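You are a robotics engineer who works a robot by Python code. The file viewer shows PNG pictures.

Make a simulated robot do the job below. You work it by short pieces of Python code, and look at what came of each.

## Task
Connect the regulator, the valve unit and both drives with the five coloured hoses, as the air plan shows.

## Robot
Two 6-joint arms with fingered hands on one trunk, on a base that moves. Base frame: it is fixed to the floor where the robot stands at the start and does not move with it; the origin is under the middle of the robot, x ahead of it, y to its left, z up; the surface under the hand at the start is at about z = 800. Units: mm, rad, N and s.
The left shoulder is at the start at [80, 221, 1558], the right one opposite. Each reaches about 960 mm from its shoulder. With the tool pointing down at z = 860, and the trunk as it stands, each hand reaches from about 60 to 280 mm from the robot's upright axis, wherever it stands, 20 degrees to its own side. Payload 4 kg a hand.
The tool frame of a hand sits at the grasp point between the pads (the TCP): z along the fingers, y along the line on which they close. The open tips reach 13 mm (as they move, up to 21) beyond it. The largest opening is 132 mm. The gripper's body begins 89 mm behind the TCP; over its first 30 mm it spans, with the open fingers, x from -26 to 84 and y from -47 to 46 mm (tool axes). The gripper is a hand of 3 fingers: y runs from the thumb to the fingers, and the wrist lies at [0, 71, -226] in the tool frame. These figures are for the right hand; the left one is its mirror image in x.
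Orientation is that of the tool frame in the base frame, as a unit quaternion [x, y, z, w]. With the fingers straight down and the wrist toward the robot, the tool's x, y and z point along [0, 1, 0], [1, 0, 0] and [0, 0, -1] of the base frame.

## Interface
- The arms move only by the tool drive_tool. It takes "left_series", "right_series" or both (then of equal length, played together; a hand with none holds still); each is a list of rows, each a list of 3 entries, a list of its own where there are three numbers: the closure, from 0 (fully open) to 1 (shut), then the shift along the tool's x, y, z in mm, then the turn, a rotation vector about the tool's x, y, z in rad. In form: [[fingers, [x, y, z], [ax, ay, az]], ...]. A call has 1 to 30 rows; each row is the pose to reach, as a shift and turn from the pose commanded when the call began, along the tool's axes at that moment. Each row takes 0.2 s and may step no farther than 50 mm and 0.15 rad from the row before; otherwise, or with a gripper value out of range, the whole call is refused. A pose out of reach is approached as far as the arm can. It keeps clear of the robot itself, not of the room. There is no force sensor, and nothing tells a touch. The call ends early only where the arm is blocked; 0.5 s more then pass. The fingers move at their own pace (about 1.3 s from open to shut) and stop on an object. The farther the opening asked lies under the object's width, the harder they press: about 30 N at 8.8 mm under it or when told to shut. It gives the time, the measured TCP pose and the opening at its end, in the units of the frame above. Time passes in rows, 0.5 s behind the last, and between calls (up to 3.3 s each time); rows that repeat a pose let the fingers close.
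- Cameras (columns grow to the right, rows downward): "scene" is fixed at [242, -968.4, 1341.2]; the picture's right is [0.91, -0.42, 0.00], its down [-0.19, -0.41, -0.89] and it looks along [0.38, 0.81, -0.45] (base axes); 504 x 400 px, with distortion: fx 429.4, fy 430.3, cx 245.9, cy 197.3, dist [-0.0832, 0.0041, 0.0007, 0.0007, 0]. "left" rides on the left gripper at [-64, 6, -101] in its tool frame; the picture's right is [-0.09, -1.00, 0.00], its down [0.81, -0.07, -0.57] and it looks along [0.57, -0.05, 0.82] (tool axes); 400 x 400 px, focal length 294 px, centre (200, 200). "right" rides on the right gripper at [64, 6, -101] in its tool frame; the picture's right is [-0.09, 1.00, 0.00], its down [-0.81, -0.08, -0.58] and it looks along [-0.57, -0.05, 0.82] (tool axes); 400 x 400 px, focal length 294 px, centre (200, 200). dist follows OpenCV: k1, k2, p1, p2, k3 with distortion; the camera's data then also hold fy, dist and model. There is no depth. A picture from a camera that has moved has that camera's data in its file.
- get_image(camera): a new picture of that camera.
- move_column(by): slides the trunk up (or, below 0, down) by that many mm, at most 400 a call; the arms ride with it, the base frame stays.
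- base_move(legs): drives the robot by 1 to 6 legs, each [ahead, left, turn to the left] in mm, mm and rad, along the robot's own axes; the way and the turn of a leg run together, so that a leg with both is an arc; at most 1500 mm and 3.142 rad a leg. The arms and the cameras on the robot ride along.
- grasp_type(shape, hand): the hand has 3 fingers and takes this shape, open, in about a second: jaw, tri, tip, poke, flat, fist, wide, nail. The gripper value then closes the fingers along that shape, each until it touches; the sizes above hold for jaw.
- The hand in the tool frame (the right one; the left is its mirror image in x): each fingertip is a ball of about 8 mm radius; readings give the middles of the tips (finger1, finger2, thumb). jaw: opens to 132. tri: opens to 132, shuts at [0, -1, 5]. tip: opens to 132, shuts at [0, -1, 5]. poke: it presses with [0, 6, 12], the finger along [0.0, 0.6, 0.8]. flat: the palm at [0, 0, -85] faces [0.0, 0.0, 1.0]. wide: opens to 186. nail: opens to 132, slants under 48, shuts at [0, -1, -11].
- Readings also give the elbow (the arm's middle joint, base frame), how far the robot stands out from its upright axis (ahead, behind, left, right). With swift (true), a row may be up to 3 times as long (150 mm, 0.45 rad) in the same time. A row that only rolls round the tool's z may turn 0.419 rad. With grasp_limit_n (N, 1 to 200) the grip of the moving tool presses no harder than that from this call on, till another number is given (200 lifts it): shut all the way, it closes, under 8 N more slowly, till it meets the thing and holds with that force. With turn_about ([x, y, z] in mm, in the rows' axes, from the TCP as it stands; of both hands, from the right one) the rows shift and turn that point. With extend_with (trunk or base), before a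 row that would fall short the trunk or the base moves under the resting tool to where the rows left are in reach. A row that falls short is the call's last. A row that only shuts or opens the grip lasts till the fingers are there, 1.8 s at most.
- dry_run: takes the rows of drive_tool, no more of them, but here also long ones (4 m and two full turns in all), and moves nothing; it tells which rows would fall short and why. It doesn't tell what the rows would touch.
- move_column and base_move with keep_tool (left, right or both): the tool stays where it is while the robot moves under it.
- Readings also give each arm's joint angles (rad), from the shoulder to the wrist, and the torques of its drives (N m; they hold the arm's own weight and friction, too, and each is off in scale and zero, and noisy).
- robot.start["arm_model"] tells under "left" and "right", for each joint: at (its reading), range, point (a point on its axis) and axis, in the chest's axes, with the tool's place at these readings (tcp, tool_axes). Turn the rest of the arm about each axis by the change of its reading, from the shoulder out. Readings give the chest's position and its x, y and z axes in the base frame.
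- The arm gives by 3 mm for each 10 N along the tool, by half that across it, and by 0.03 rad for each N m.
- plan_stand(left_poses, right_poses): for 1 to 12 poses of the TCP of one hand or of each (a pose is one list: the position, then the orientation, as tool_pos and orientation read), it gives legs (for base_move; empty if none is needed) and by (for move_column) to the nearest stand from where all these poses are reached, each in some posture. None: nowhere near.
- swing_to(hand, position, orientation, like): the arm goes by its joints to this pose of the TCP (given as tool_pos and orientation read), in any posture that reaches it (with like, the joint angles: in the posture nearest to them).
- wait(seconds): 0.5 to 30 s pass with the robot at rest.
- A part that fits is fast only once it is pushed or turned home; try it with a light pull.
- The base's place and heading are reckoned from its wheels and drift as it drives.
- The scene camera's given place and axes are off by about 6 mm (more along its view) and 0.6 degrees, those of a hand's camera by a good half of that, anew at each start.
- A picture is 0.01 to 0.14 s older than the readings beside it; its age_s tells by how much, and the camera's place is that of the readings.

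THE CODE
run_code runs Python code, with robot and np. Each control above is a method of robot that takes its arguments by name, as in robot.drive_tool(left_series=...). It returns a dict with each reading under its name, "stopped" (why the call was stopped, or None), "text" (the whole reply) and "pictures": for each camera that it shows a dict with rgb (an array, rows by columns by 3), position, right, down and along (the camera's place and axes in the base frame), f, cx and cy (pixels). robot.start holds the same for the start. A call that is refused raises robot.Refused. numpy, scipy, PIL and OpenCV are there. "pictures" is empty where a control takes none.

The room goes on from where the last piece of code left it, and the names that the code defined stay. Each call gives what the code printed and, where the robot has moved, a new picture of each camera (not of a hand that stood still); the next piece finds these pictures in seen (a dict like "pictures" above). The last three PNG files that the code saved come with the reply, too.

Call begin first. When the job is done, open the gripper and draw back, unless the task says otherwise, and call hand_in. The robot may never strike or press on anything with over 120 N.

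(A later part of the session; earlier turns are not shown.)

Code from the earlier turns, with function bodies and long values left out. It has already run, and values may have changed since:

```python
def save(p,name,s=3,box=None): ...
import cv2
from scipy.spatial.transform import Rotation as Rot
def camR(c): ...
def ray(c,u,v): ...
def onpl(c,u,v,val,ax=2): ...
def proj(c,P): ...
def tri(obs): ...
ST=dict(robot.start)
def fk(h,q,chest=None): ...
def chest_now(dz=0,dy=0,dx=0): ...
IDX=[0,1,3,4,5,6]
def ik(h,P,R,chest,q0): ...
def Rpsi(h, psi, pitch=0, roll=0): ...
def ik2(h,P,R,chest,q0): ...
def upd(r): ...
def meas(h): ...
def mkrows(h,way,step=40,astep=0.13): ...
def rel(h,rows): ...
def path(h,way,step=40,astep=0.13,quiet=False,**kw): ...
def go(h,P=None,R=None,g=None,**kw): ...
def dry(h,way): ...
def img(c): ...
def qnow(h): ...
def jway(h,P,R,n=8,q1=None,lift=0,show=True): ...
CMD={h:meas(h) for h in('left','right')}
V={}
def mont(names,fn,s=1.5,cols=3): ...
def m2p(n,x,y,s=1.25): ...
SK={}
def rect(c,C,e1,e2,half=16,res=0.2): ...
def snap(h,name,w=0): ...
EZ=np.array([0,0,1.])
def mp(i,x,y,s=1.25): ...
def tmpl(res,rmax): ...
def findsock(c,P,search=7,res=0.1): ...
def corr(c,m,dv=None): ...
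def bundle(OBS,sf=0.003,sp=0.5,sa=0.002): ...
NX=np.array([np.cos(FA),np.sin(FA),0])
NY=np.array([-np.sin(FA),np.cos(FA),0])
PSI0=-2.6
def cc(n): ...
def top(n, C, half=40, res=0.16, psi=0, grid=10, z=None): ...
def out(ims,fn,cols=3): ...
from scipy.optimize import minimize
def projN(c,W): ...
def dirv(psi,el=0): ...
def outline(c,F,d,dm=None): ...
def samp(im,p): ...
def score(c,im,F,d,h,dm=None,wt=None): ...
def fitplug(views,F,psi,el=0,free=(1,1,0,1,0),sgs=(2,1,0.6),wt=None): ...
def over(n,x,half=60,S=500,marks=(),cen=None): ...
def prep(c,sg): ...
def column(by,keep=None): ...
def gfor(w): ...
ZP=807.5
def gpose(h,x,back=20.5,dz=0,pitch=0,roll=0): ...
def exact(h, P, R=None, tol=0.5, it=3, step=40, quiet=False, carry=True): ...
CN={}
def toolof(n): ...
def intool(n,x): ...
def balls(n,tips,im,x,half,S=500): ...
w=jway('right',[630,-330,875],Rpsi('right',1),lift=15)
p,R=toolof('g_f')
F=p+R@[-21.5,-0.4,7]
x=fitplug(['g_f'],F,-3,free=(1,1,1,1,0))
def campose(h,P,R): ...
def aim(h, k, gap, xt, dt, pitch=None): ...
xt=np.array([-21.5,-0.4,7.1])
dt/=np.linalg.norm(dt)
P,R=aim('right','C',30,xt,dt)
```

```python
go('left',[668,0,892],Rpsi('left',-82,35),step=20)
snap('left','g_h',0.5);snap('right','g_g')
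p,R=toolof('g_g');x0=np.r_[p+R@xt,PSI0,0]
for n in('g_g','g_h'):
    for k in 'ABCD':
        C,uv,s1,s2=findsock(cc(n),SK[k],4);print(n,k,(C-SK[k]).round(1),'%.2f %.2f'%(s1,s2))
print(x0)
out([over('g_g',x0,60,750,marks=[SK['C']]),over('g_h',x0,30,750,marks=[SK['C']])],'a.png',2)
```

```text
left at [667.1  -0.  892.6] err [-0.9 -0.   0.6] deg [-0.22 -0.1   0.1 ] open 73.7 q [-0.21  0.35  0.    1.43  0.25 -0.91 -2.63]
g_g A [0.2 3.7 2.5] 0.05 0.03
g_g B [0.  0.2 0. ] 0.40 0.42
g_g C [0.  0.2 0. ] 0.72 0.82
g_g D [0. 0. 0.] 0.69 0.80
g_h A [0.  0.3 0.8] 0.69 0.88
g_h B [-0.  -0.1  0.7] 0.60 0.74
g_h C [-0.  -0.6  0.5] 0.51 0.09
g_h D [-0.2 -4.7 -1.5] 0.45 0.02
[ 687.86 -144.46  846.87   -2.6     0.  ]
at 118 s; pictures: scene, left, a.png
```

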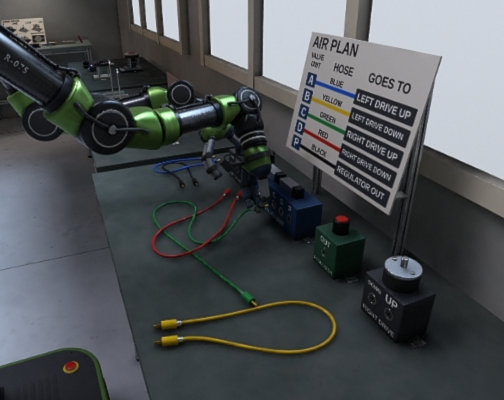

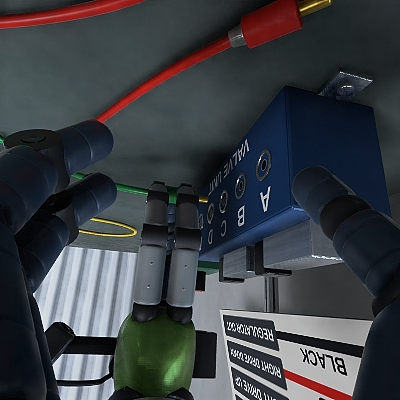

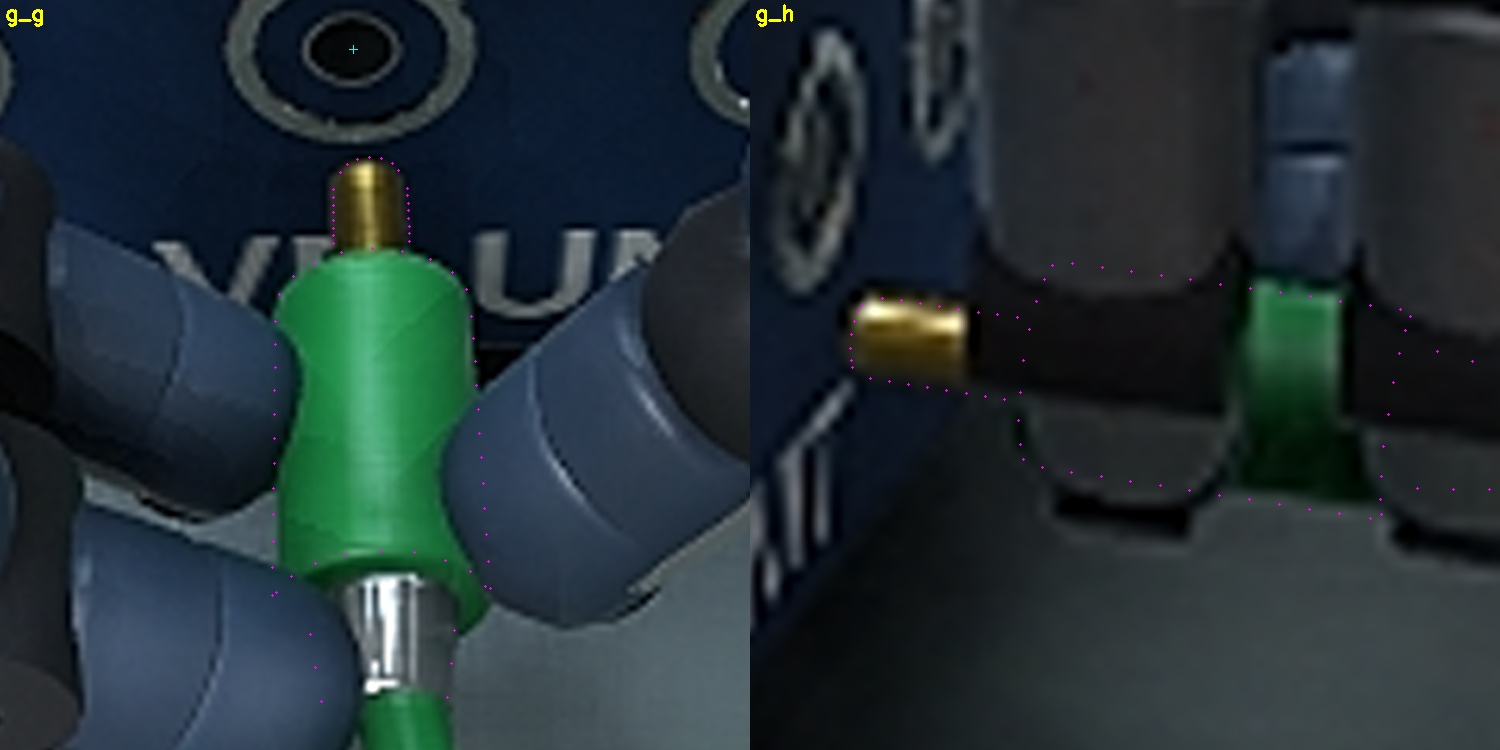

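```python
HELD={'right':(xt,dt)}
def look(h,k,name='cur',refit=True,w=0,sock=True):
    snap(h,name,w);c=cc(name);p,R=toolof(name);xt,dt=HELD[h];F=p+R@xt;d=R@dt
    x=np.r_[F,np.degrees(np.arctan2(d[1],d[0])),np.degrees(np.arcsin(d[2]))]
    offs=[]
    for kk in SK:
        if np.linalg.norm(SK[kk]-SK[k])<50 and (sock or kk!=k):
            C,uv,s1,s2=findsock(c,SK[kk],3)
            if s1>0.58 and s2>0.7: offs.append(C-SK[kk])
    o=np.mean(offs,0) if offs else np.zeros(3)
    S=SK[k]+o;tip=F+14*d-S;fr=F-S
    print('gap %.1f  tip dy %.2f dz %.2f | yaw %.1f el %.1f | sock n%d'%(-fr@NX,tip@NY,tip[2],x[3]-PSI0,x[4],len(offs)),o.round(1),'tool',meas(h)[0],'cmd-meas',CMD[h][0]-meas(h)[0])
    return x,S,np.array([-fr@NX,tip@NY,tip[2]])
def nudge(h,dx=0,dy=0,dz=0,step=5,**kw): return go(h,CMD[h][0]+NX*dx+NY*dy+EZ*dz,quiet=True,step=step,**kw)
def servo(h,k,gap,tol=0.4,it=5):
    for i in range(it):
        x,S,e=look(h,k)
        if abs(e[0]-gap)<1.0 and np.abs(e[1:]).max()<tol:break
        if not nudge(h,e[0]-gap,-0.8*e[1],-0.8*e[2],step=8):break
    else: x,S,e=look(h,k)
    return x,S,e
x,S,e=servo('right','C',17)
snap('left','curl')
out([over('cur',x,60,750,marks=[S]),over('curl',x,30,750,marks=[S])],'a.png',2)
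```

```text
gap 29.9  tip dy -1.24 dz 0.81 | yaw -0.0 el -0.0 | sock n2 [0.  0.1 0. ] tool [ 666.7 -145.8  853. ] cmd-meas [1.4  1.34 0.41]
gap 15.7  tip dy 2.23 dz -0.64 | yaw 0.0 el -0.2 | sock n0 [0. 0. 0.] tool [ 680.9 -141.9  852.6] cmd-meas [ 0.17 -2.15  0.17]
gap 16.9  tip dy 0.00 dz -0.65 | yaw 0.0 el -0.0 | sock n0 [0. 0. 0.] tool [ 681.3 -143.6  852.8] cmd-meas [-1.57 -2.18  0.48]
gap 16.8  tip dy -0.59 dz 1.43 | yaw -0.0 el -0.1 | sock n0 [0. 0. 0.] tool [ 680.8 -144.9  853.4] cmd-meas [-1.13 -0.88  0.39]
gap 17.2  tip dy 0.19 dz -1.78 | yaw -0.0 el -0.1 | sock n0 [0. 0. 0.] tool [ 680.2 -143.9  851.7] cmd-meas [-0.69 -1.4   0.95]
gap 17.0  tip dy 0.61 dz 1.00 | yaw 0.0 el 0.0 | sock n0 [0. 0. 0.] tool [ 681.2 -144.   852.9] cmd-meas [-1.5  -1.46  1.18]
at 121 s; pictures: scene, right, a.png
```

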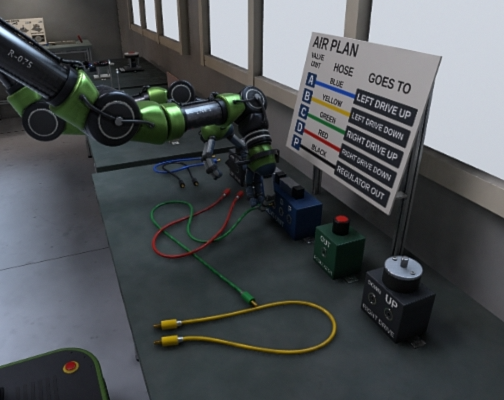

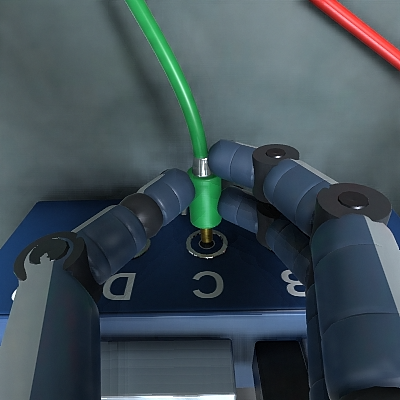

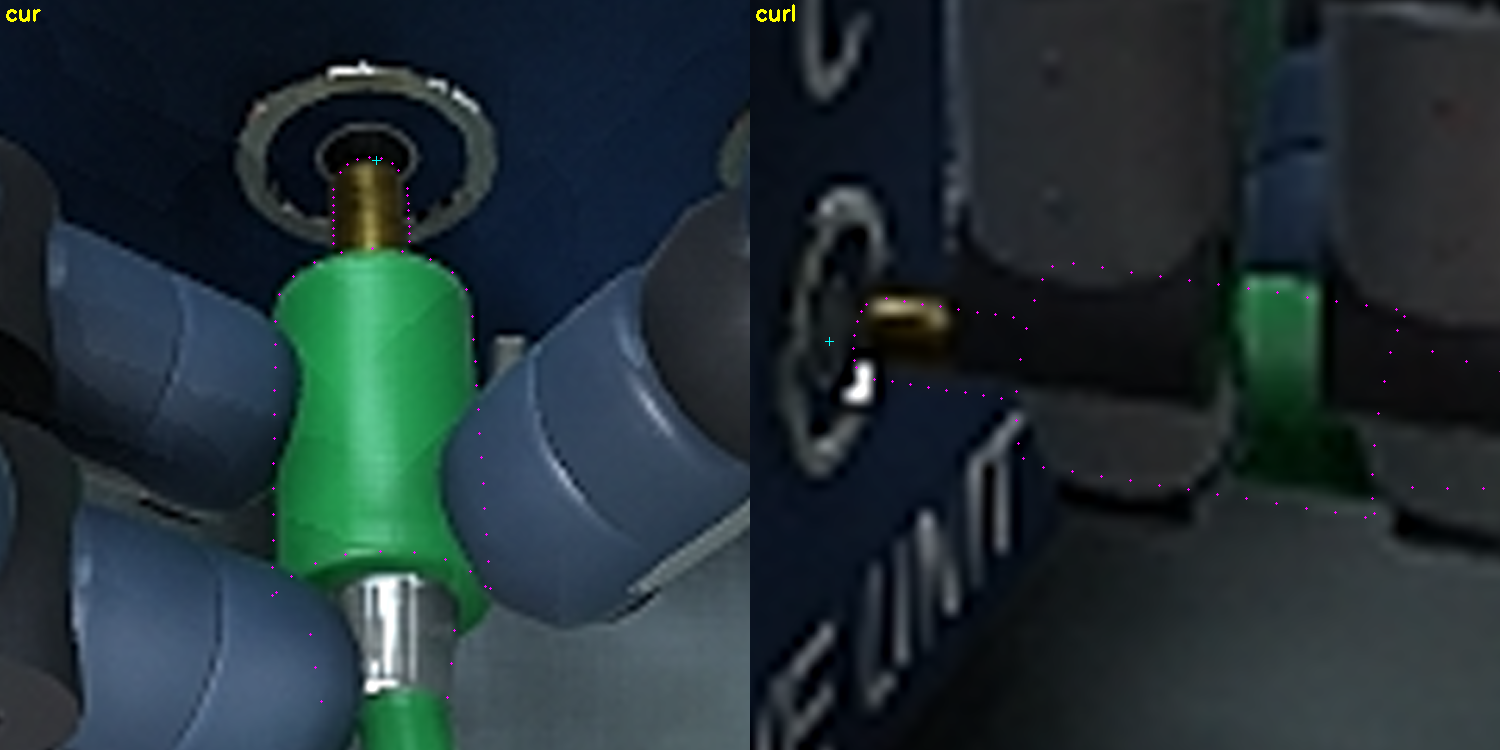

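```python
def findsock2(c,P,search=3,res=0.1,wy=4.5):
    # ring match that leaves out the strip where the pin covers the socket
    half=search+11.5
    im=rect(c,P,-NY,-EZ,half,res).astype('f').mean(2);im=np.minimum(im,np.percentile(im,93))
    T=tmpl(res,11.5);g=np.arange(-11.5,11.5+1e-6,res);A,B=np.meshgrid(g,g)
    mask=(~((np.abs(A)<wy+np.maximum(B-4,0))&(B>-1.5))&(np.hypot(A,B)<11.8)).astype('f')
    m=cv2.matchTemplate(im,T,cv2.TM_CCOEFF_NORMED,mask=mask);_,s1,_,(x,y)=cv2.minMaxLoc(m)
    return P-NY*(x*res-search)-EZ*(y*res-search),s1
def look(h,k,name='cur',w=0):
    snap(h,name,w);c=cc(name);p,R=toolof(name);xt,dt=HELD[h];F=p+R@xt;d=R@dt
    x=np.r_[F,np.degrees(np.arctan2(d[1],d[0])),np.degrees(np.arcsin(d[2]))]
    gap=(SK[k]-F)@NX
    C,s1=findsock2(c,SK[k]);o=C-SK[k] if s1>0.55 and gap>8 else np.zeros(3)
    S=SK[k]+o;tip=F+14*d-S;fr=F-S
    print('gap %.1f  tip dy %.2f dz %.2f | yaw %.1f el %.1f | sock %.2f'%(gap,tip@NY,tip[2],x[3]-PSI0,x[4],s1),o.round(1),'tool',meas(h)[0],'cmd-meas',CMD[h][0]-meas(h)[0],'tq',np.array(ST[h+'_joint torques'])[[0,1,3,4,5,6]])
    return x,S,np.array([gap,tip@NY,tip[2]])
print(findsock2(cc('g_g'),SK['C'])[0]-SK['C'])
ims=[]
x,S,e=look('right','C')
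for dx in(3,3,3):
    nudge('right',dx);x,S,e=look('right','C');ims.append(over('cur',x,60,500,marks=[S]))
snap('left','curl');ims.append(over('curl',x,30,500,marks=[S]))
out(ims,'a.png',2)
```

```text
[ 0.01  0.2  -0.1 ]
gap 17.0  tip dy -0.19 dz 0.80 | yaw 0.0 el 0.0 | sock 0.76 [0.  0.8 0.2] tool [ 681.2 -144.   852.9] cmd-meas [-1.5  -1.46  1.18] tq [ 0.98 24.03  8.94 -0.62 -0.22 -0.04]
gap 14.6  tip dy -0.24 dz 0.71 | yaw 0.0 el -0.0 | sock 0.73 [-0.  -0.1  0.4] tool [ 681.1 -143.7  853.7] cmd-meas [ 1.6  -1.89  0.38] tq [ 1.23 24.94  8.32 -0.51 -0.04  0.01]
gap 10.9  tip dy -0.62 dz 0.82 | yaw 0.1 el -0.1 | sock 0.71 [ 0.1  1.5 -0.4] tool [ 686.5 -145.1  853.3] cmd-meas [-0.81 -0.63  0.78] tq [ 1.41 25.91  8.78 -0.68 -0.08  0.  ]
gap 8.9  tip dy -0.46 dz 0.06 | yaw -0.0 el -0.2 | sock 0.74 [ 0.1  1.2 -0.2] tool [ 688.7 -145.5  853.5] cmd-meas [-0.01 -0.37  0.58] tq [ 0.56 27.6   9.42 -0.65  0.7   0.33]
at 123 s; pictures: scene, right, a.png
```

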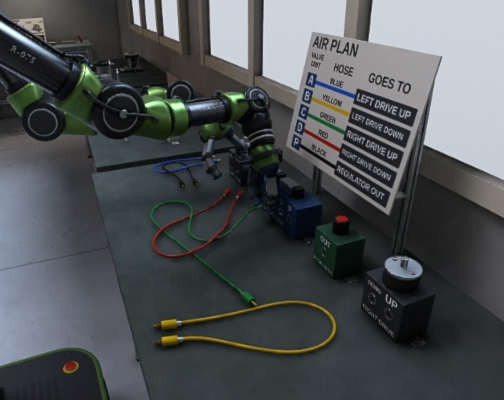

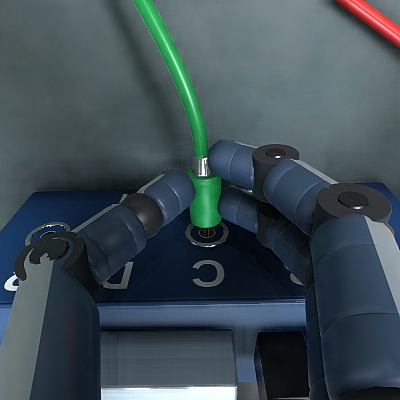

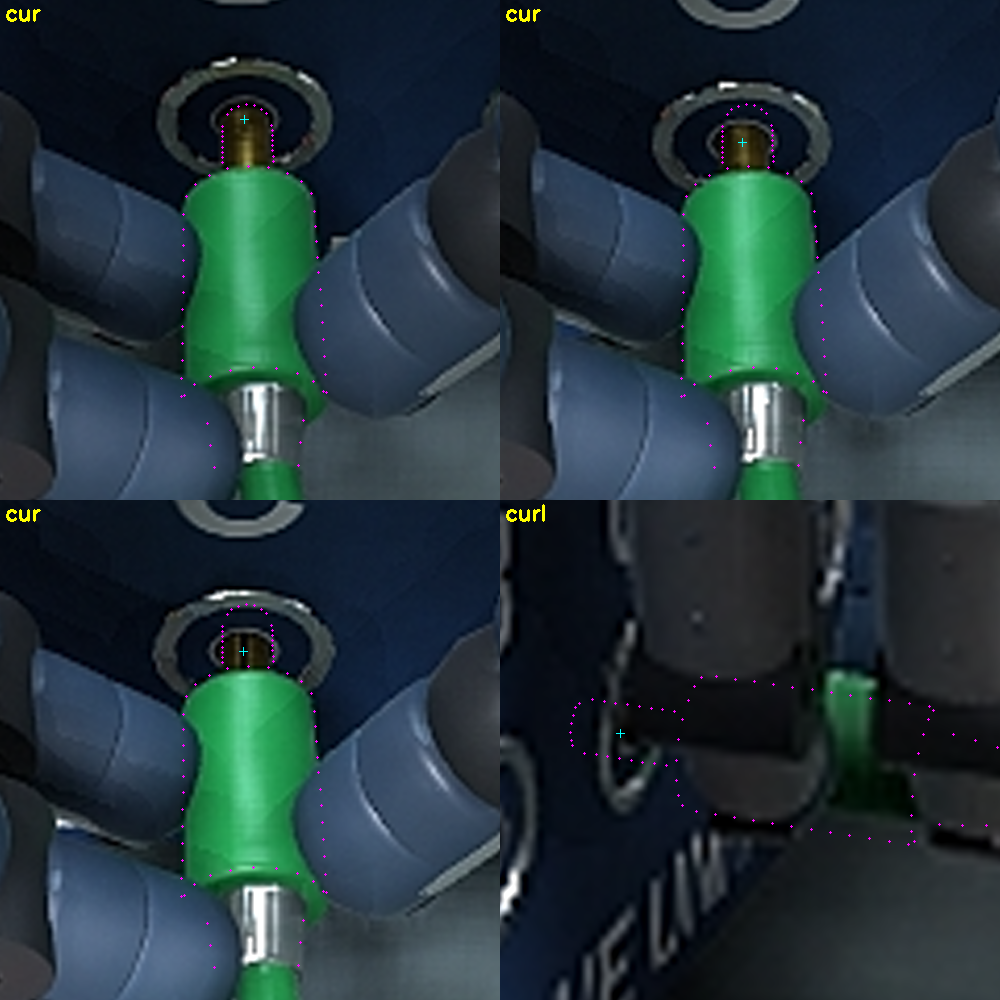

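```python
ims=[]
for dx in(3,3,2,2):
    nudge('right',dx);x,S,e=look('right','C');ims.append(over('cur',x,60,500,marks=[S]))
    if (CMD['right'][0]-meas('right')[0])@NX>3.5:break
snap('left','curl');ims.append(over('curl',x,40,500,marks=[S]))
out(ims,'a.png',3)
```

```text
gap 6.8  tip dy 0.01 dz 0.22 | yaw -0.1 el -0.2 | sock 0.67 [0. 0. 0.] tool [ 688.6 -144.2  852.8] cmd-meas [ 3.09 -1.8   1.28] tq [ 0.96 27.94  9.65 -0.67  0.69  0.32]
gap 4.8  tip dy -0.06 dz -0.49 | yaw 0.0 el -0.4 | sock 0.63 [0. 0. 0.] tool [ 691.4 -146.   851.8] cmd-meas [ 3.28 -0.14  2.28] tq [ 1.55 29.21 10.18 -0.82  1.36  0.62]
gap 4.6  tip dy -0.76 dz -2.50 | yaw 0.0 el -0.5 | sock 0.57 [0. 0. 0.] tool [ 692.8 -144.2  850.7] cmd-meas [ 3.88 -2.03  3.38] tq [ 1.01 30.34 11.24 -1.09  1.94  0.83]
at 125 s; pictures: scene, right, a.png
```

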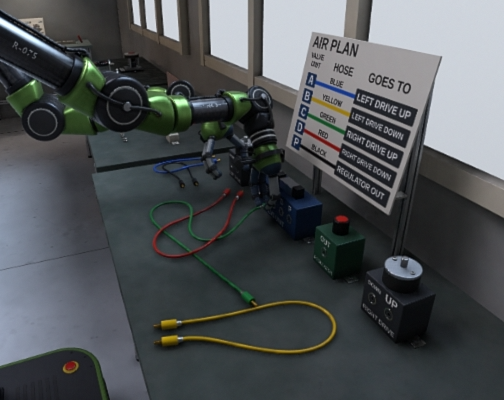

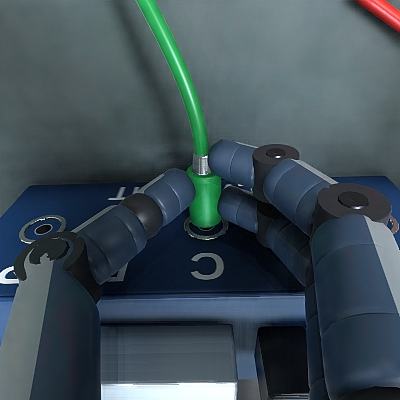

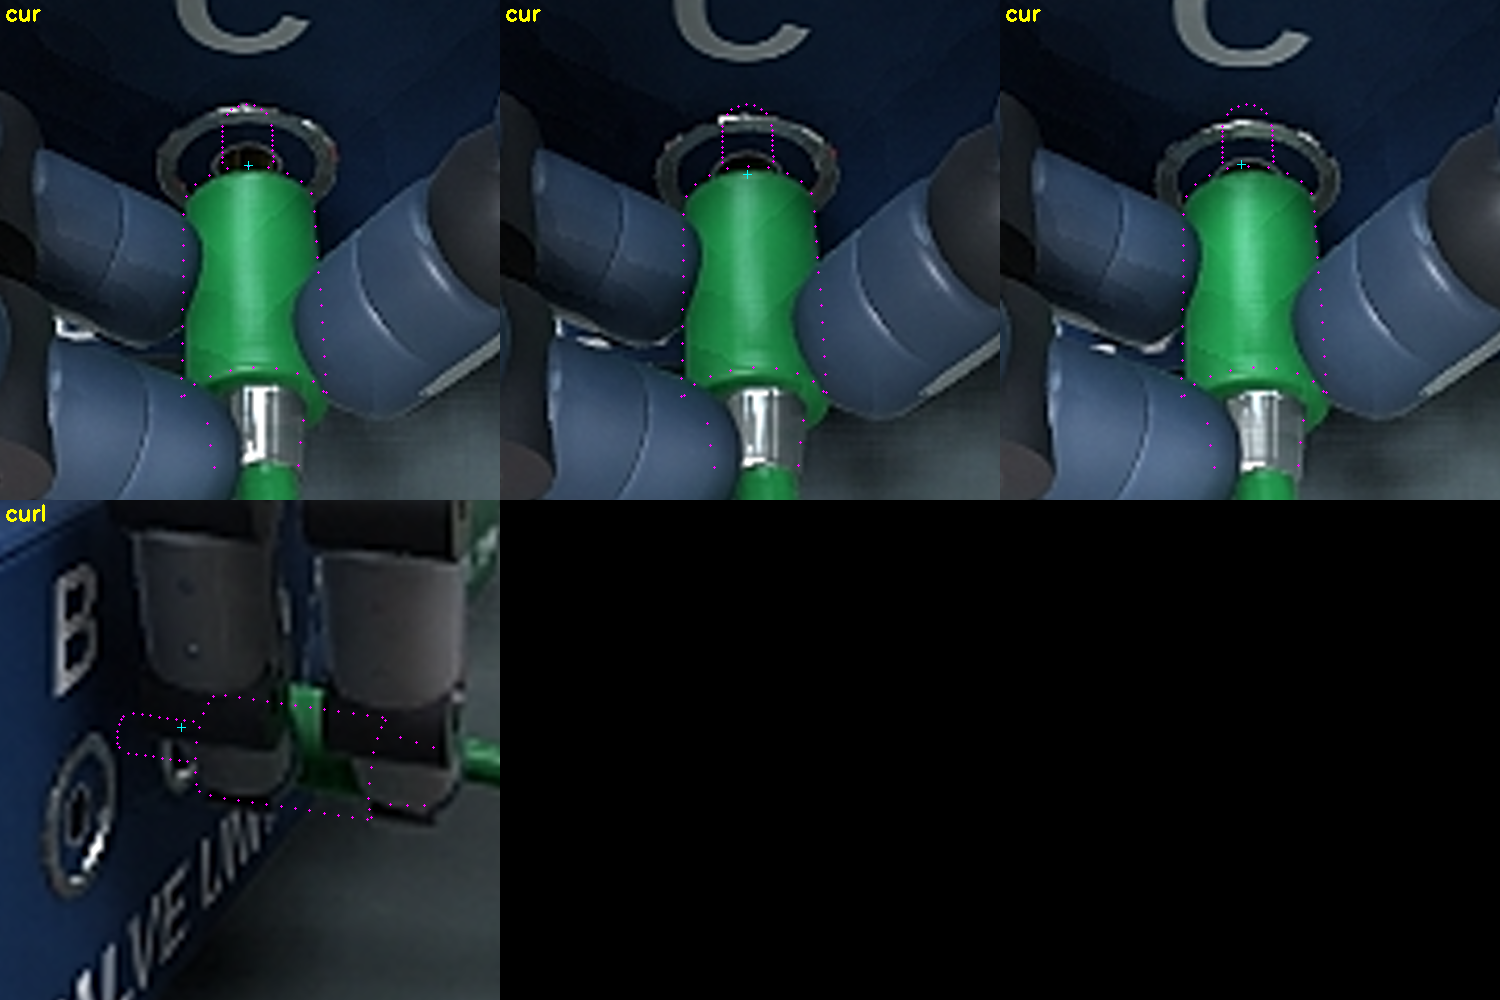

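```python
def jac(h):
    q=qnow(h);ch=chest_now();p0,_,_=fk(h,q,ch);J=[]
    for i in IDX:
        dq=q.copy();dq[i]+=1e-4;J.append((fk(h,dq,ch)[0]-p0)/1e-4/1000)
    return np.array(J)
TQ0={'right':np.array([1.2,25.2,8.7,-0.6,-0.1,0.0])}
def force(h):
    # force that the hand exerts, along socket axis / left / up
    dt_=np.array(ST[h+'_joint torques'])[IDX]-TQ0[h];w=1/np.array([0.5,0.8,0.5,0.12,0.12,0.08])
    F=np.linalg.lstsq(jac(h)*w[:,None],dt_*w,rcond=None)[0];return np.array([F@NX,F@NY,F[2]])
print(jac('right'),force('right'))
go('right',g=1.0,grasp_limit_n=30,quiet=True)
ims=[]
for dx,dz in((1,1.5),(2,0.7),(2,0.7)):
    nudge('right',dx,0,dz);x,S,e=look('right','C');F=force('right');print('   F',F,ST['right_opening']);ims.append(over('cur',x,60,500,marks=[S]))
    if F[0]>24:break
snap('left','curl');ims.append(over('curl',x,40,500,marks=[S]))
out(ims,'a.png',2)
```

```text
[[ 0.08 -0.61  0.  ]
 [ 0.52  0.12  0.61]
 [ 0.28  0.07  0.32]
 [-0.06  0.22 -0.07]
 [ 0.21  0.05 -0.02]
 [ 0.09  0.   -0.  ]] [9.3  1.14 0.34]
gap 3.9  tip dy 0.24 dz -0.40 | yaw -0.1 el -0.5 | sock 0.47 [0. 0. 0.] tool [ 693.1 -144.5  851.2] cmd-meas [ 4.58 -1.78  4.38] tq [ 1.96 32.21 11.61 -1.12  2.22  0.94]
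   F [10.69  1.08  0.9 ] 9.6
gap 2.4  tip dy -0.26 dz 0.17 | yaw -0.1 el -0.7 | sock 0.36 [0. 0. 0.] tool [ 694.2 -145.9  854.2] cmd-meas [ 5.48 -0.47  2.08] tq [ 2.27 34.38 12.72 -1.39  2.84  1.23]
   F [13.78  1.07  1.73] 9.6
gap -0.8  tip dy -0.09 dz 0.56 | yaw -0.1 el -0.7 | sock 0.15 [0. 0. 0.] tool [ 698.  -144.9  852.4] cmd-meas [ 3.68 -1.56  4.58] tq [ 0.4  33.73 12.99 -1.27  2.01  0.91]
   F [9.88 2.08 5.09] 9.6
at 127 s; pictures: scene, right, a.png
```

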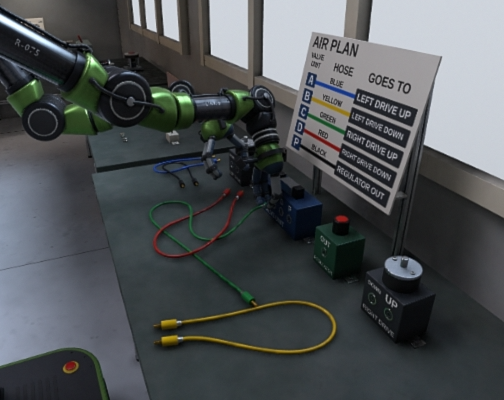

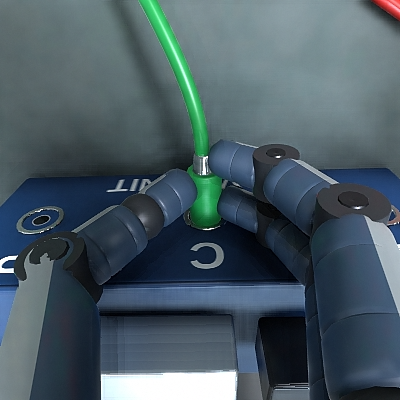

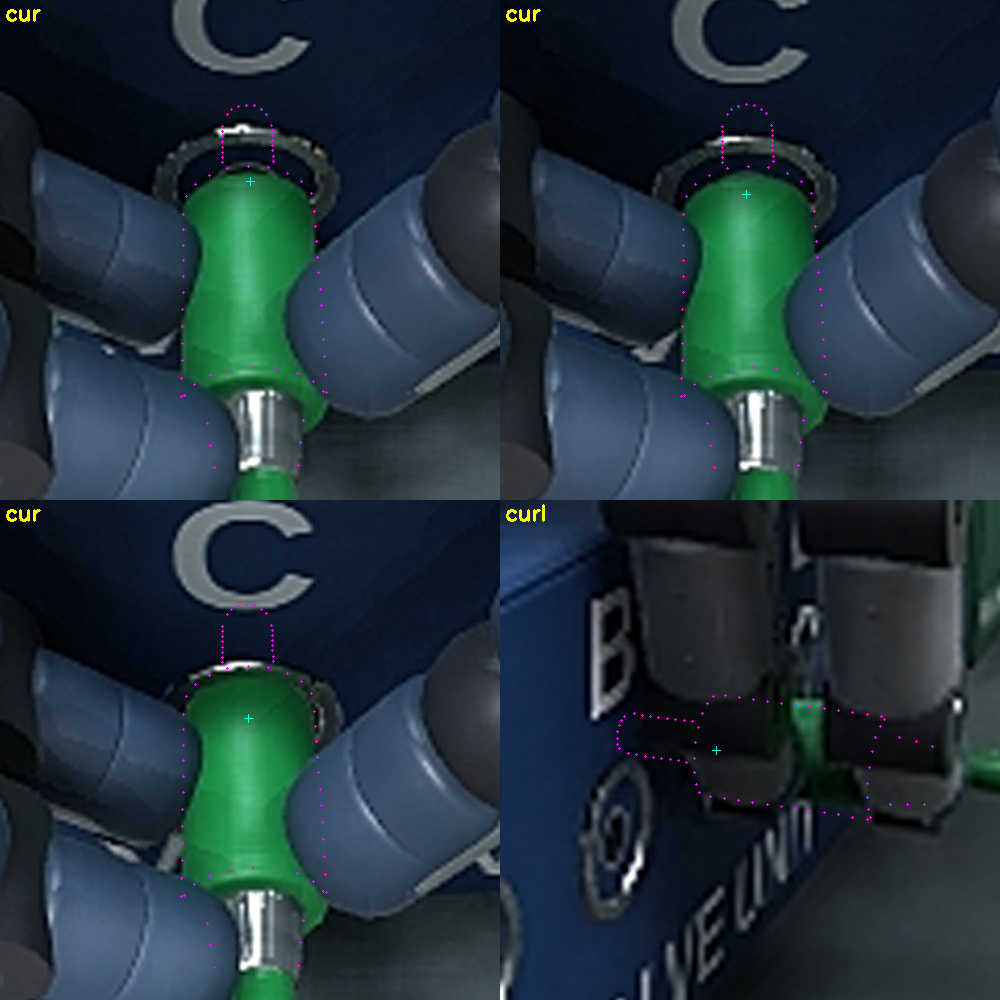

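```python
ims=[]
for dx,dz in((2,0),(-5,-3.5),(-3,-1.5),(-1.5,-0.5)):
    nudge('right',dx,0,dz);x,S,e=look('right','C');F=force('right');print('   F',F,ST['right_opening']);ims.append(over('cur',x,60,500,marks=[S]))
    if F[0]<-4:break
out(ims,'a.png',2)
```

```text
gap -0.9  tip dy -0.08 dz 0.49 | yaw -0.1 el -0.8 | sock 0.12 [0. 0. 0.] tool [ 698.2 -144.9  852.5] cmd-meas [ 5.48 -1.65  4.48] tq [ 1.73 35.74 13.31 -1.34  2.72  1.18]
   F [13.18  1.89  4.01] 9.6
gap -1.6  tip dy -0.38 dz -0.36 | yaw -0.1 el -0.3 | sock 0.12 [0. 0. 0.] tool [ 698.1 -146.1  852.4] cmd-meas [ 0.58 -0.22  1.08] tq [ 0.46 28.   10.06 -0.7   1.02  0.41]
   F [4.77 1.43 0.26] 9.6
gap -0.3  tip dy -0.16 dz -0.57 | yaw -0.0 el -0.0 | sock 0.15 [0. 0. 0.] tool [ 697.7 -146.1  851.9] cmd-meas [-2.02 -0.08  0.08] tq [-0.72 23.78  7.94 -0.12 -0.35 -0.17]
   F [-1.9   1.84 -0.73] 9.6
gap 0.2  tip dy 0.64 dz -1.68 | yaw -0.1 el 0.2 | sock 0.14 [0. 0. 0.] tool [ 696.7 -145.1  851.7] cmd-meas [-2.51 -1.02 -0.22] tq [-1.4  21.18  6.61  0.37 -1.04 -0.43]
   F [-5.29  2.47 -2.25] 9.6
at 129 s; pictures: scene, a.png
```

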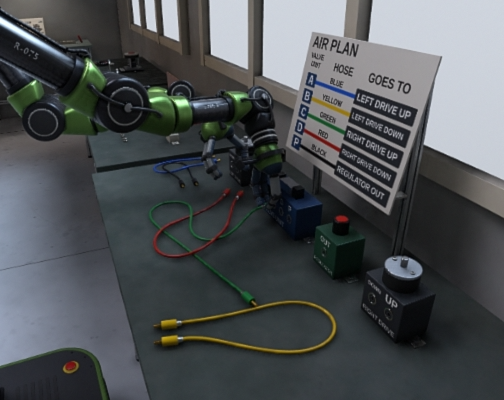

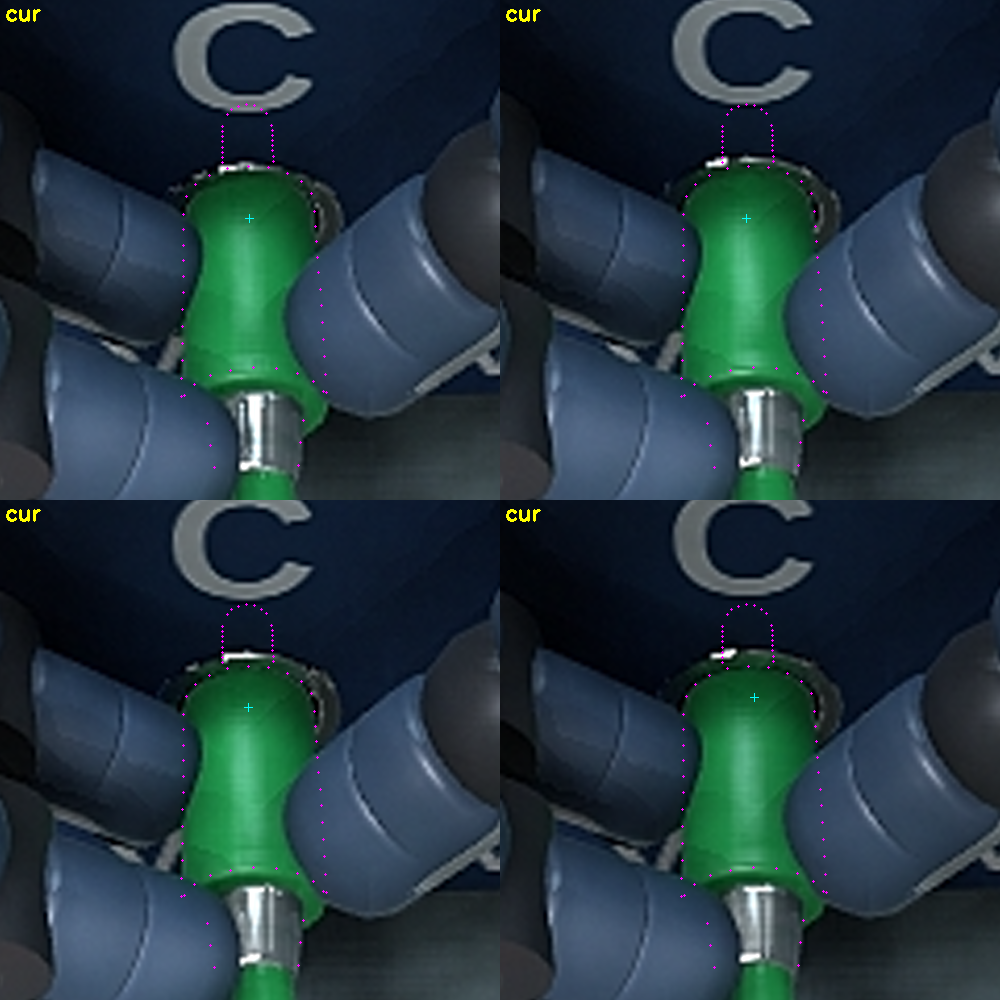

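```python
nudge('right',6,0,3);print(force('right'));nudge('right',-3.5,0,-2);print(force('right'))
go('right',g=gfor(23),quiet=True);go('right')
path('right',[(CMD['right'][0]-NX*4+EZ*12,None),(CMD['right'][0]-NX*25+EZ*45,None)],step=8)
snap('right','cur',0.5);snap('left','curl')
x0=np.r_[SK['C'],PSI0,0]
x=fitplug(['cur','curl'],x0[:3],PSI0,free=(1,1,1,1,1),sgs=(1,0.6));print(x,(x[:3]-SK['C'])@NX)
out([over('cur',x,50,750),over('curl',x,40,750)],'a.png',2)
```

```text
[4.27 0.81 0.07]
[-1.17 -1.08 -0.64]
right at [ 696.6 -145.8  852.4] err [-0.08  0.43 -0.08] deg [ 0.    0.   -0.09] open 23.7 q [-0.23  0.78  0.    0.71 -0.68 -1.64 -1.35]
right at [ 670.9 -144.3  896. ] err [-0.81  0.8  -1.48] deg [ 0.    0.   -0.09] open 23.7 q [-0.25  0.66  0.    1.05 -0.7  -1.82 -1.49]
[ 718.11 -144.52  845.35   -1.05    1.04] 0.2835778468679084
at 134 s; pictures: scene, right, a.png
```

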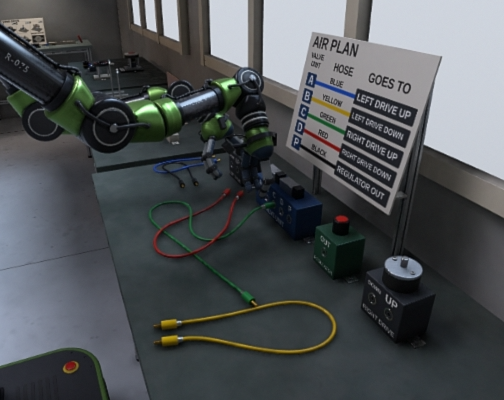

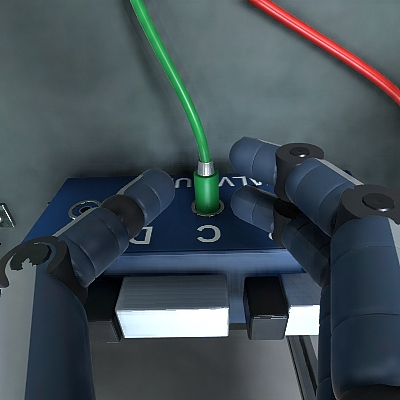

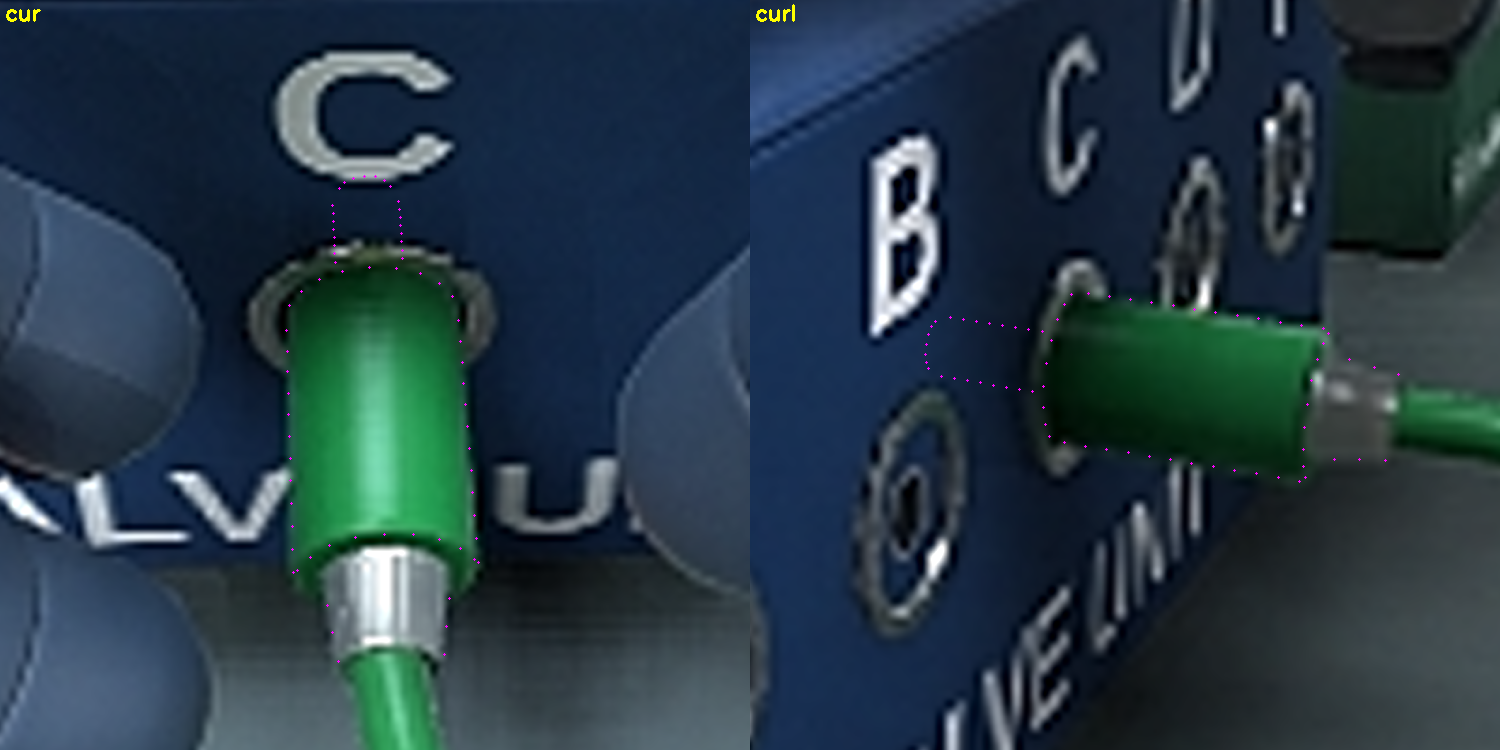

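```python
path('right',jway('right',[600,-380,900],Rpsi('right',-10,0),lift=20,show=False))
go('left',g=0,quiet=True) if False else None
go('left',[600,40,910],step=25)
go('left',g=0,quiet=True)
path('left',jway('left',[470,10,960],Rpsi('left',-50,5),show=False))
snap('left','l2',0.5);save(V['l2'],'a.png',3)
```

```text
right at [ 599.9 -380.5  898.7] err [-0.1 -0.5 -1.3] deg [ 0.09 -0.24  0.24] open 23.2 q [ 0.17  0.45  0.    1.42 -0.72 -1.79 -1.76]
left at [596.6  40.8 910.6] err [-3.4  0.8  0.6] deg [-0.15 -0.01 -0.43] open 73.7 q [-0.14  0.15  0.    1.75  0.29 -1.05 -2.67]
left at [467.2  11.5 960.1] err [-2.8  1.5  0.1] deg [-0.02 -0.18 -0.2 ] open 131.3 q [-0.65  0.15  0.    2.03 -0.69 -1.83 -2.07]
at 142 s; pictures: scene, right, left, a.png
```

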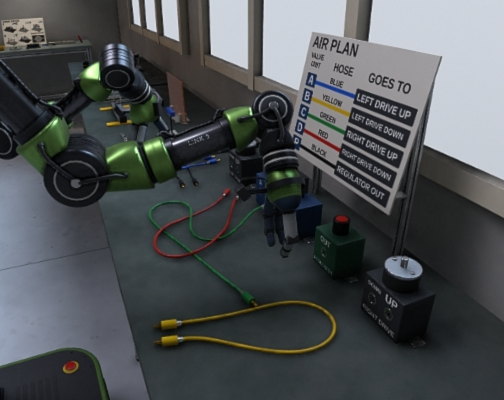

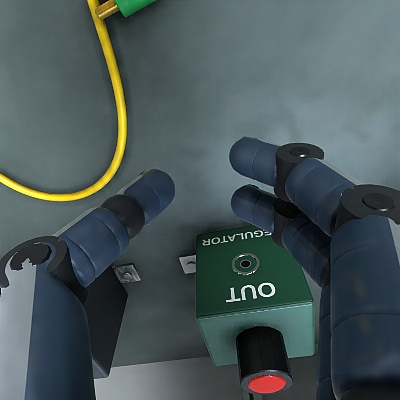

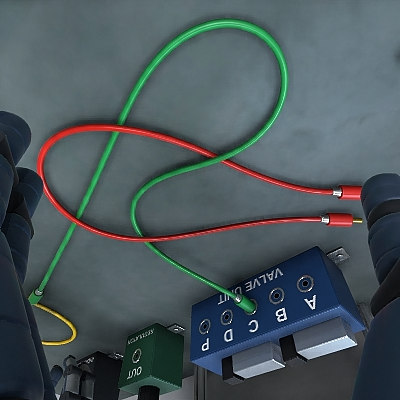

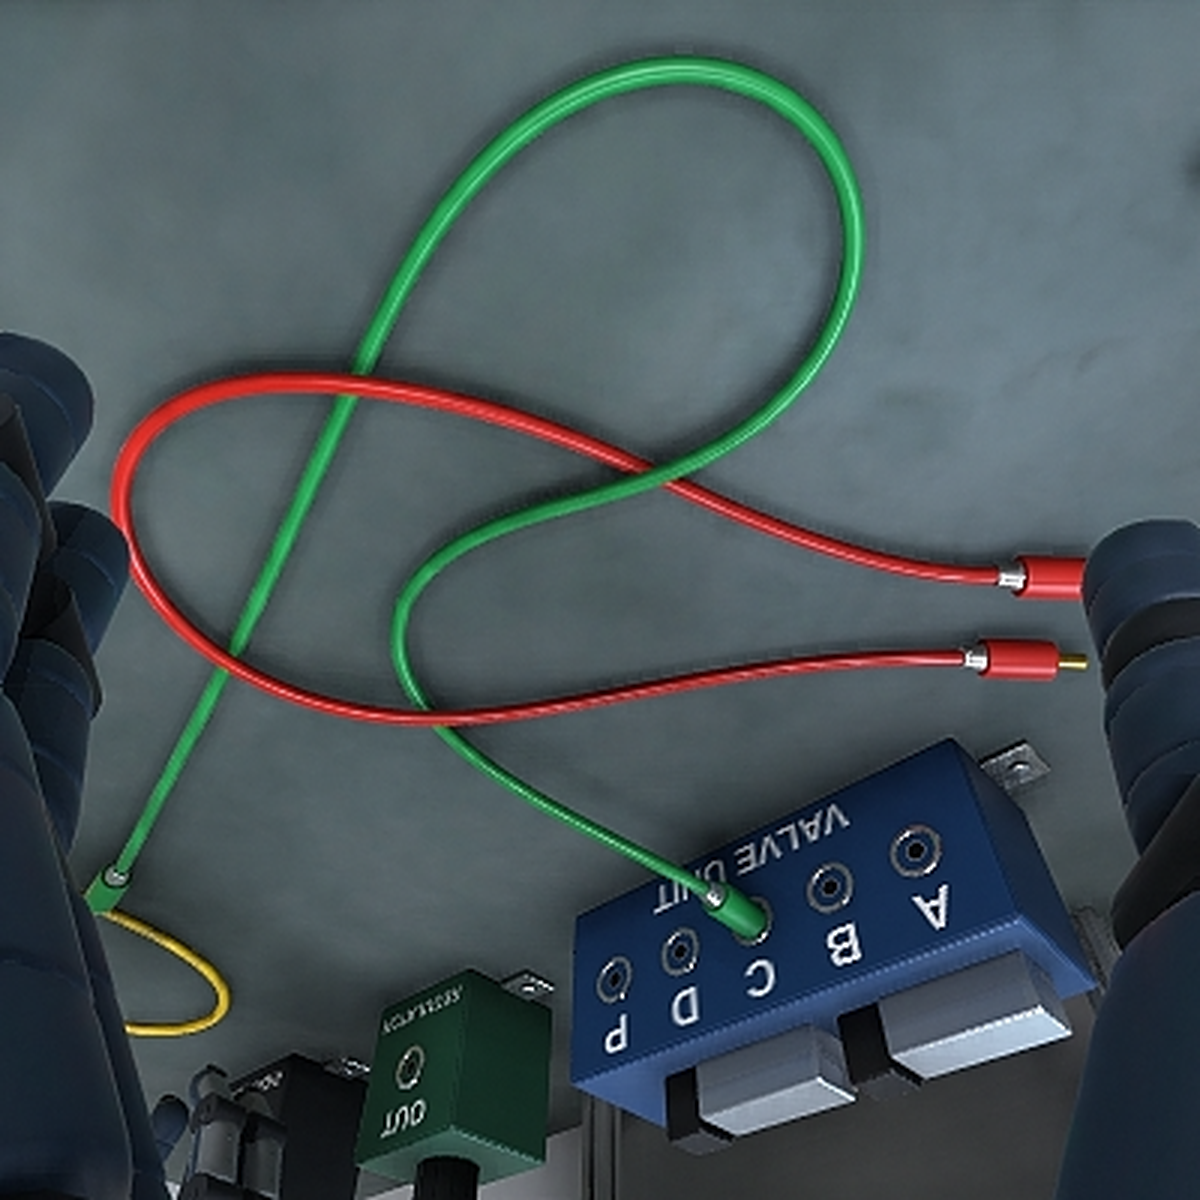

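```python
path('left',jway('left',[540,220,930],Rpsi('left',-10,15),show=False))
for dz in(80,100,120):
    print(dz,ik2('right',np.array([524,-388,813]),Rpsi('right',-81),chest_now(dz),np.array([0.2,0.3,0,1.2,0,-1.9,0])),ik2('right',np.array([524,-388,840]),Rpsi('right',-81),chest_now(dz),np.array([0.2,0.3,0,1.2,0,-1.9,0]))[1])
column(110)
g1=fitplug(['g_e','g_b'],np.r_[526.5,-407.5,807.5],-81);print(g1)
g1=fitplug(['g_a','jaw'],np.r_[526.5,-407.5,807.5],-81);print(g1)
def above(h,x,q1=None,lift=15,dz=22,wd=26,roll=0,pitch=0):
    P,R=gpose(h,x,dz=dz,roll=roll,pitch=pitch)
    go(h,g=gfor(wd),quiet=True)
    ok=path(h,jway(h,P,R,q1=q1,lift=lift,show=False))
    snap(h,'ab',0.5);x1=fitplug(['ab'],np.r_[x[:2],ZP],x[3]);print('plug',x1);return x1
g1=above('right',g1,q1=np.array([0.26,0.7,0,0.6,-0.28,-1.85,-0.4]))
out([over('ab',g1,80,700)],'a.png',1)
```

```text
left at [537.4 220.  931.5] err [-2.6  0.   1.5] deg [ 0.06  0.12 -0.06] open 131.3 q [-0.15  0.09  0.    1.99 -0.7  -1.75 -1.75]
80 (array([ 0.29,  0.51,  0.  ,  0.81, -0.31, -1.95, -0.47]), np.float64(3.658675199603396e-13)) 10.255707346353212
100 (array([ 0.29,  0.55,  0.  ,  0.68, -0.3 , -1.87, -0.44]), np.float64(2.1044845154817758e-13)) 1.3789341039225391e-13
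120 (array([ 0.29,  0.63,  0.  ,  0.48, -0.29, -1.75, -0.41]), np.float64(4.027455405482307e-13)) 1.1997076156714666e-13
chest [3.7, 0.1, 1493.2] None [array([ 537.9,  219.2, 1041.1]), array([ 600.2, -379. , 1008.5])]
[ 526.71 -406.64  807.5   -81.14    0.  ]
[ 527.06 -408.84  807.5   -81.24    0.  ]
right at [ 521.5 -389.5  834.8] err [-2.44 -0.92 -0.7 ] deg [-0.01  0.16  0.  ] open 25.1 q [ 0.3   0.49  0.    0.84 -0.31 -1.96 -0.48]
plug [ 526.55 -407.48  807.5   -81.04    0.  ]
at 152 s; pictures: scene, right, left, a.png
```

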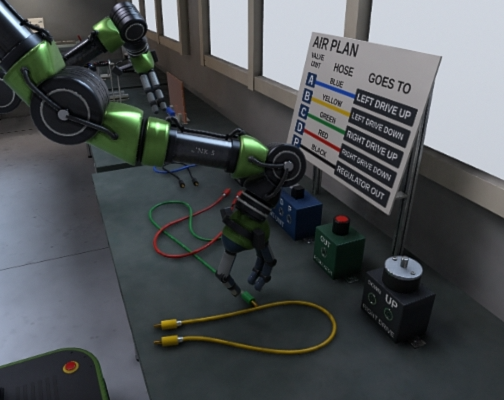

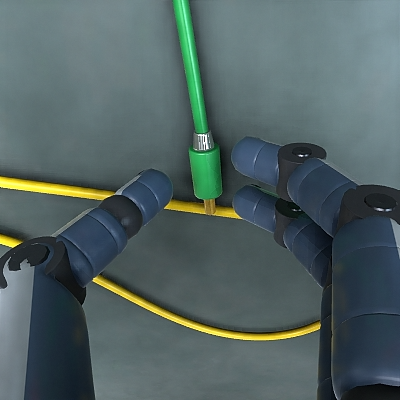

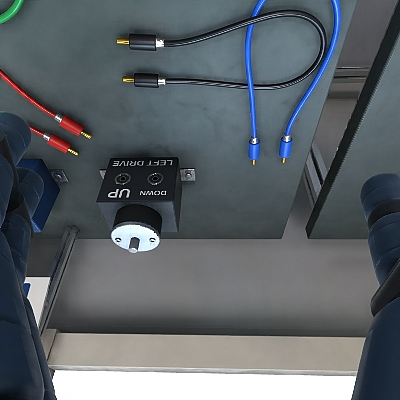

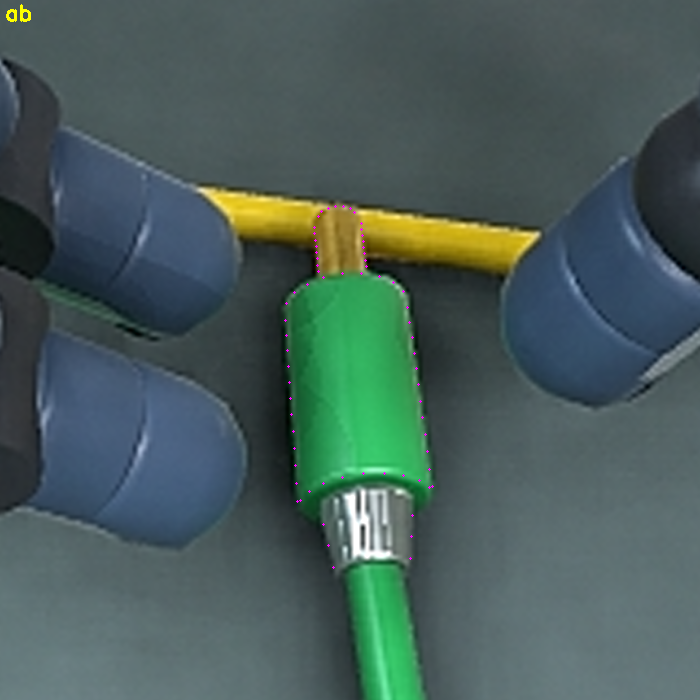

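```python
def fitheld(h,name,xt,dt,free=(1,1,0,1,0),sgs=(1.2,0.6),wt=None):
    # fit in the tool frame: depth and pitch stay as given unless freed
    c=cc(name);p,R=toolof(name);sg_=-1 if h=='right' else 1
    def mk(z):
        a,e=np.radians(z[3:]);return z[:3],np.array([sg_*np.cos(a)*np.cos(e),np.sin(a)*np.cos(e),np.sin(e)])
    x=np.r_[xt,np.degrees(np.arctan2(dt[1],abs(dt[0]))),np.degrees(np.arcsin(dt[2]))];fr=np.array(free,bool);sc=np.array([1,1,1,3,3.])
    for sg in sgs:
        im=prep(c,sg)
        def f(y):
            z=x.copy();z[fr]+=y*sc[fr];a,b=mk(z);return -score(c,im,p+R@a,R@b,max(sg,0.8),None,wt)
        n=fr.sum();s=minimize(f,np.zeros(n),method='Nelder-Mead',options=dict(initial_simplex=np.vstack([np.zeros(n),np.eye(n)*sg]),xatol=0.02,fatol=0.01))
        x[fr]+=s.x*sc[fr]
    a,b=mk(x);d=R@b
    print('in tool',x);return a,b,np.r_[p+R@a,np.degrees(np.arctan2(d[1],d[0])),np.degrees(np.arcsin(d[2]))]
def down(h,x,back=21.3,roll=0):
    s=-1 if h=='right' else 1
    P,R=gpose(h,x,back=back,dz=5,roll=roll)
    if not exact(h,P,R,step=10,tol=0.9,it=2):return
    off=CMD[h][0]-P
    snap(h,'dn');a,b,xx=fitheld(h,'dn',*intool('dn',np.r_[x[:2],ZP,x[3],0]))
    corr_=toolof('dn')[1]@np.array([a[0]-s*back,a[1]+0.6,0]);corr_[2]=0;print('corr',corr_)
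    go(h,CMD[h][0]+np.clip(corr_,-4,4)*0.8+[0,0,-6.3],step=4)
    snap(h,'dn');a,b,xx=fitheld(h,'dn',np.array([s*back,-0.6,7]),np.array([s,0,0.]));return a,b,xx
def close(h,a,b,lift=25):
    go(h,g=1.0,grasp_limit_n=20,quiet=True);go(h,quiet=True)
    go(h,CMD[h][0]+[0,0,lift],step=8);print(ST[h+'_fingertips'])
    snap(h,'held',0.5);b=b+[0,-0.06,0];a,b,xx=fitheld(h,'held',a,b/np.linalg.norm(b));HELD[h]=(a,b);return xx
a,b,xx=down('right',g1);im1=over('dn',xx,70,600)
xx=close('right',a,b)
out([im1,balls('held',ST['right_fingertips'],over('held',xx,70,600),xx,70,600)],'a.png',2)
```

```text
right at [ 521.3 -386.1  816.6] err [-1.93  0.34 -1.9 ] deg [ 0.07  0.09 -0.2 ] cmdoff [-0.2  -1.51 -1.73] open 25.1
in tool [-22.87   0.89  10.88   0.11  -0.14]
corr [ 1.71 -1.33  0.  ]
right at [ 523.4 -388.2  814.4] err [-1.    0.82  3.93] deg [-0.01  0.16 -0.2 ] open 26.4 q [ 0.3   0.55  0.    0.66 -0.29 -1.85 -0.44]
in tool [-20.51   0.19   7.     0.3    0.  ]
right at [ 524.5 -389.9  834.2] err [ 0.1  -0.88 -1.27] deg [-0.01  0.16 -0.04] open 5.4 q [ 0.3   0.5   0.    0.81 -0.3  -1.94 -0.47]
[[12.2, 2.6, 1.7], [-11.1, 2.4, 2.3], [-0.4, -3.7, -1.0]]
in tool [-17.89   0.49   7.     1.15   0.  ]
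at 158 s; pictures: scene, right, a.png
```

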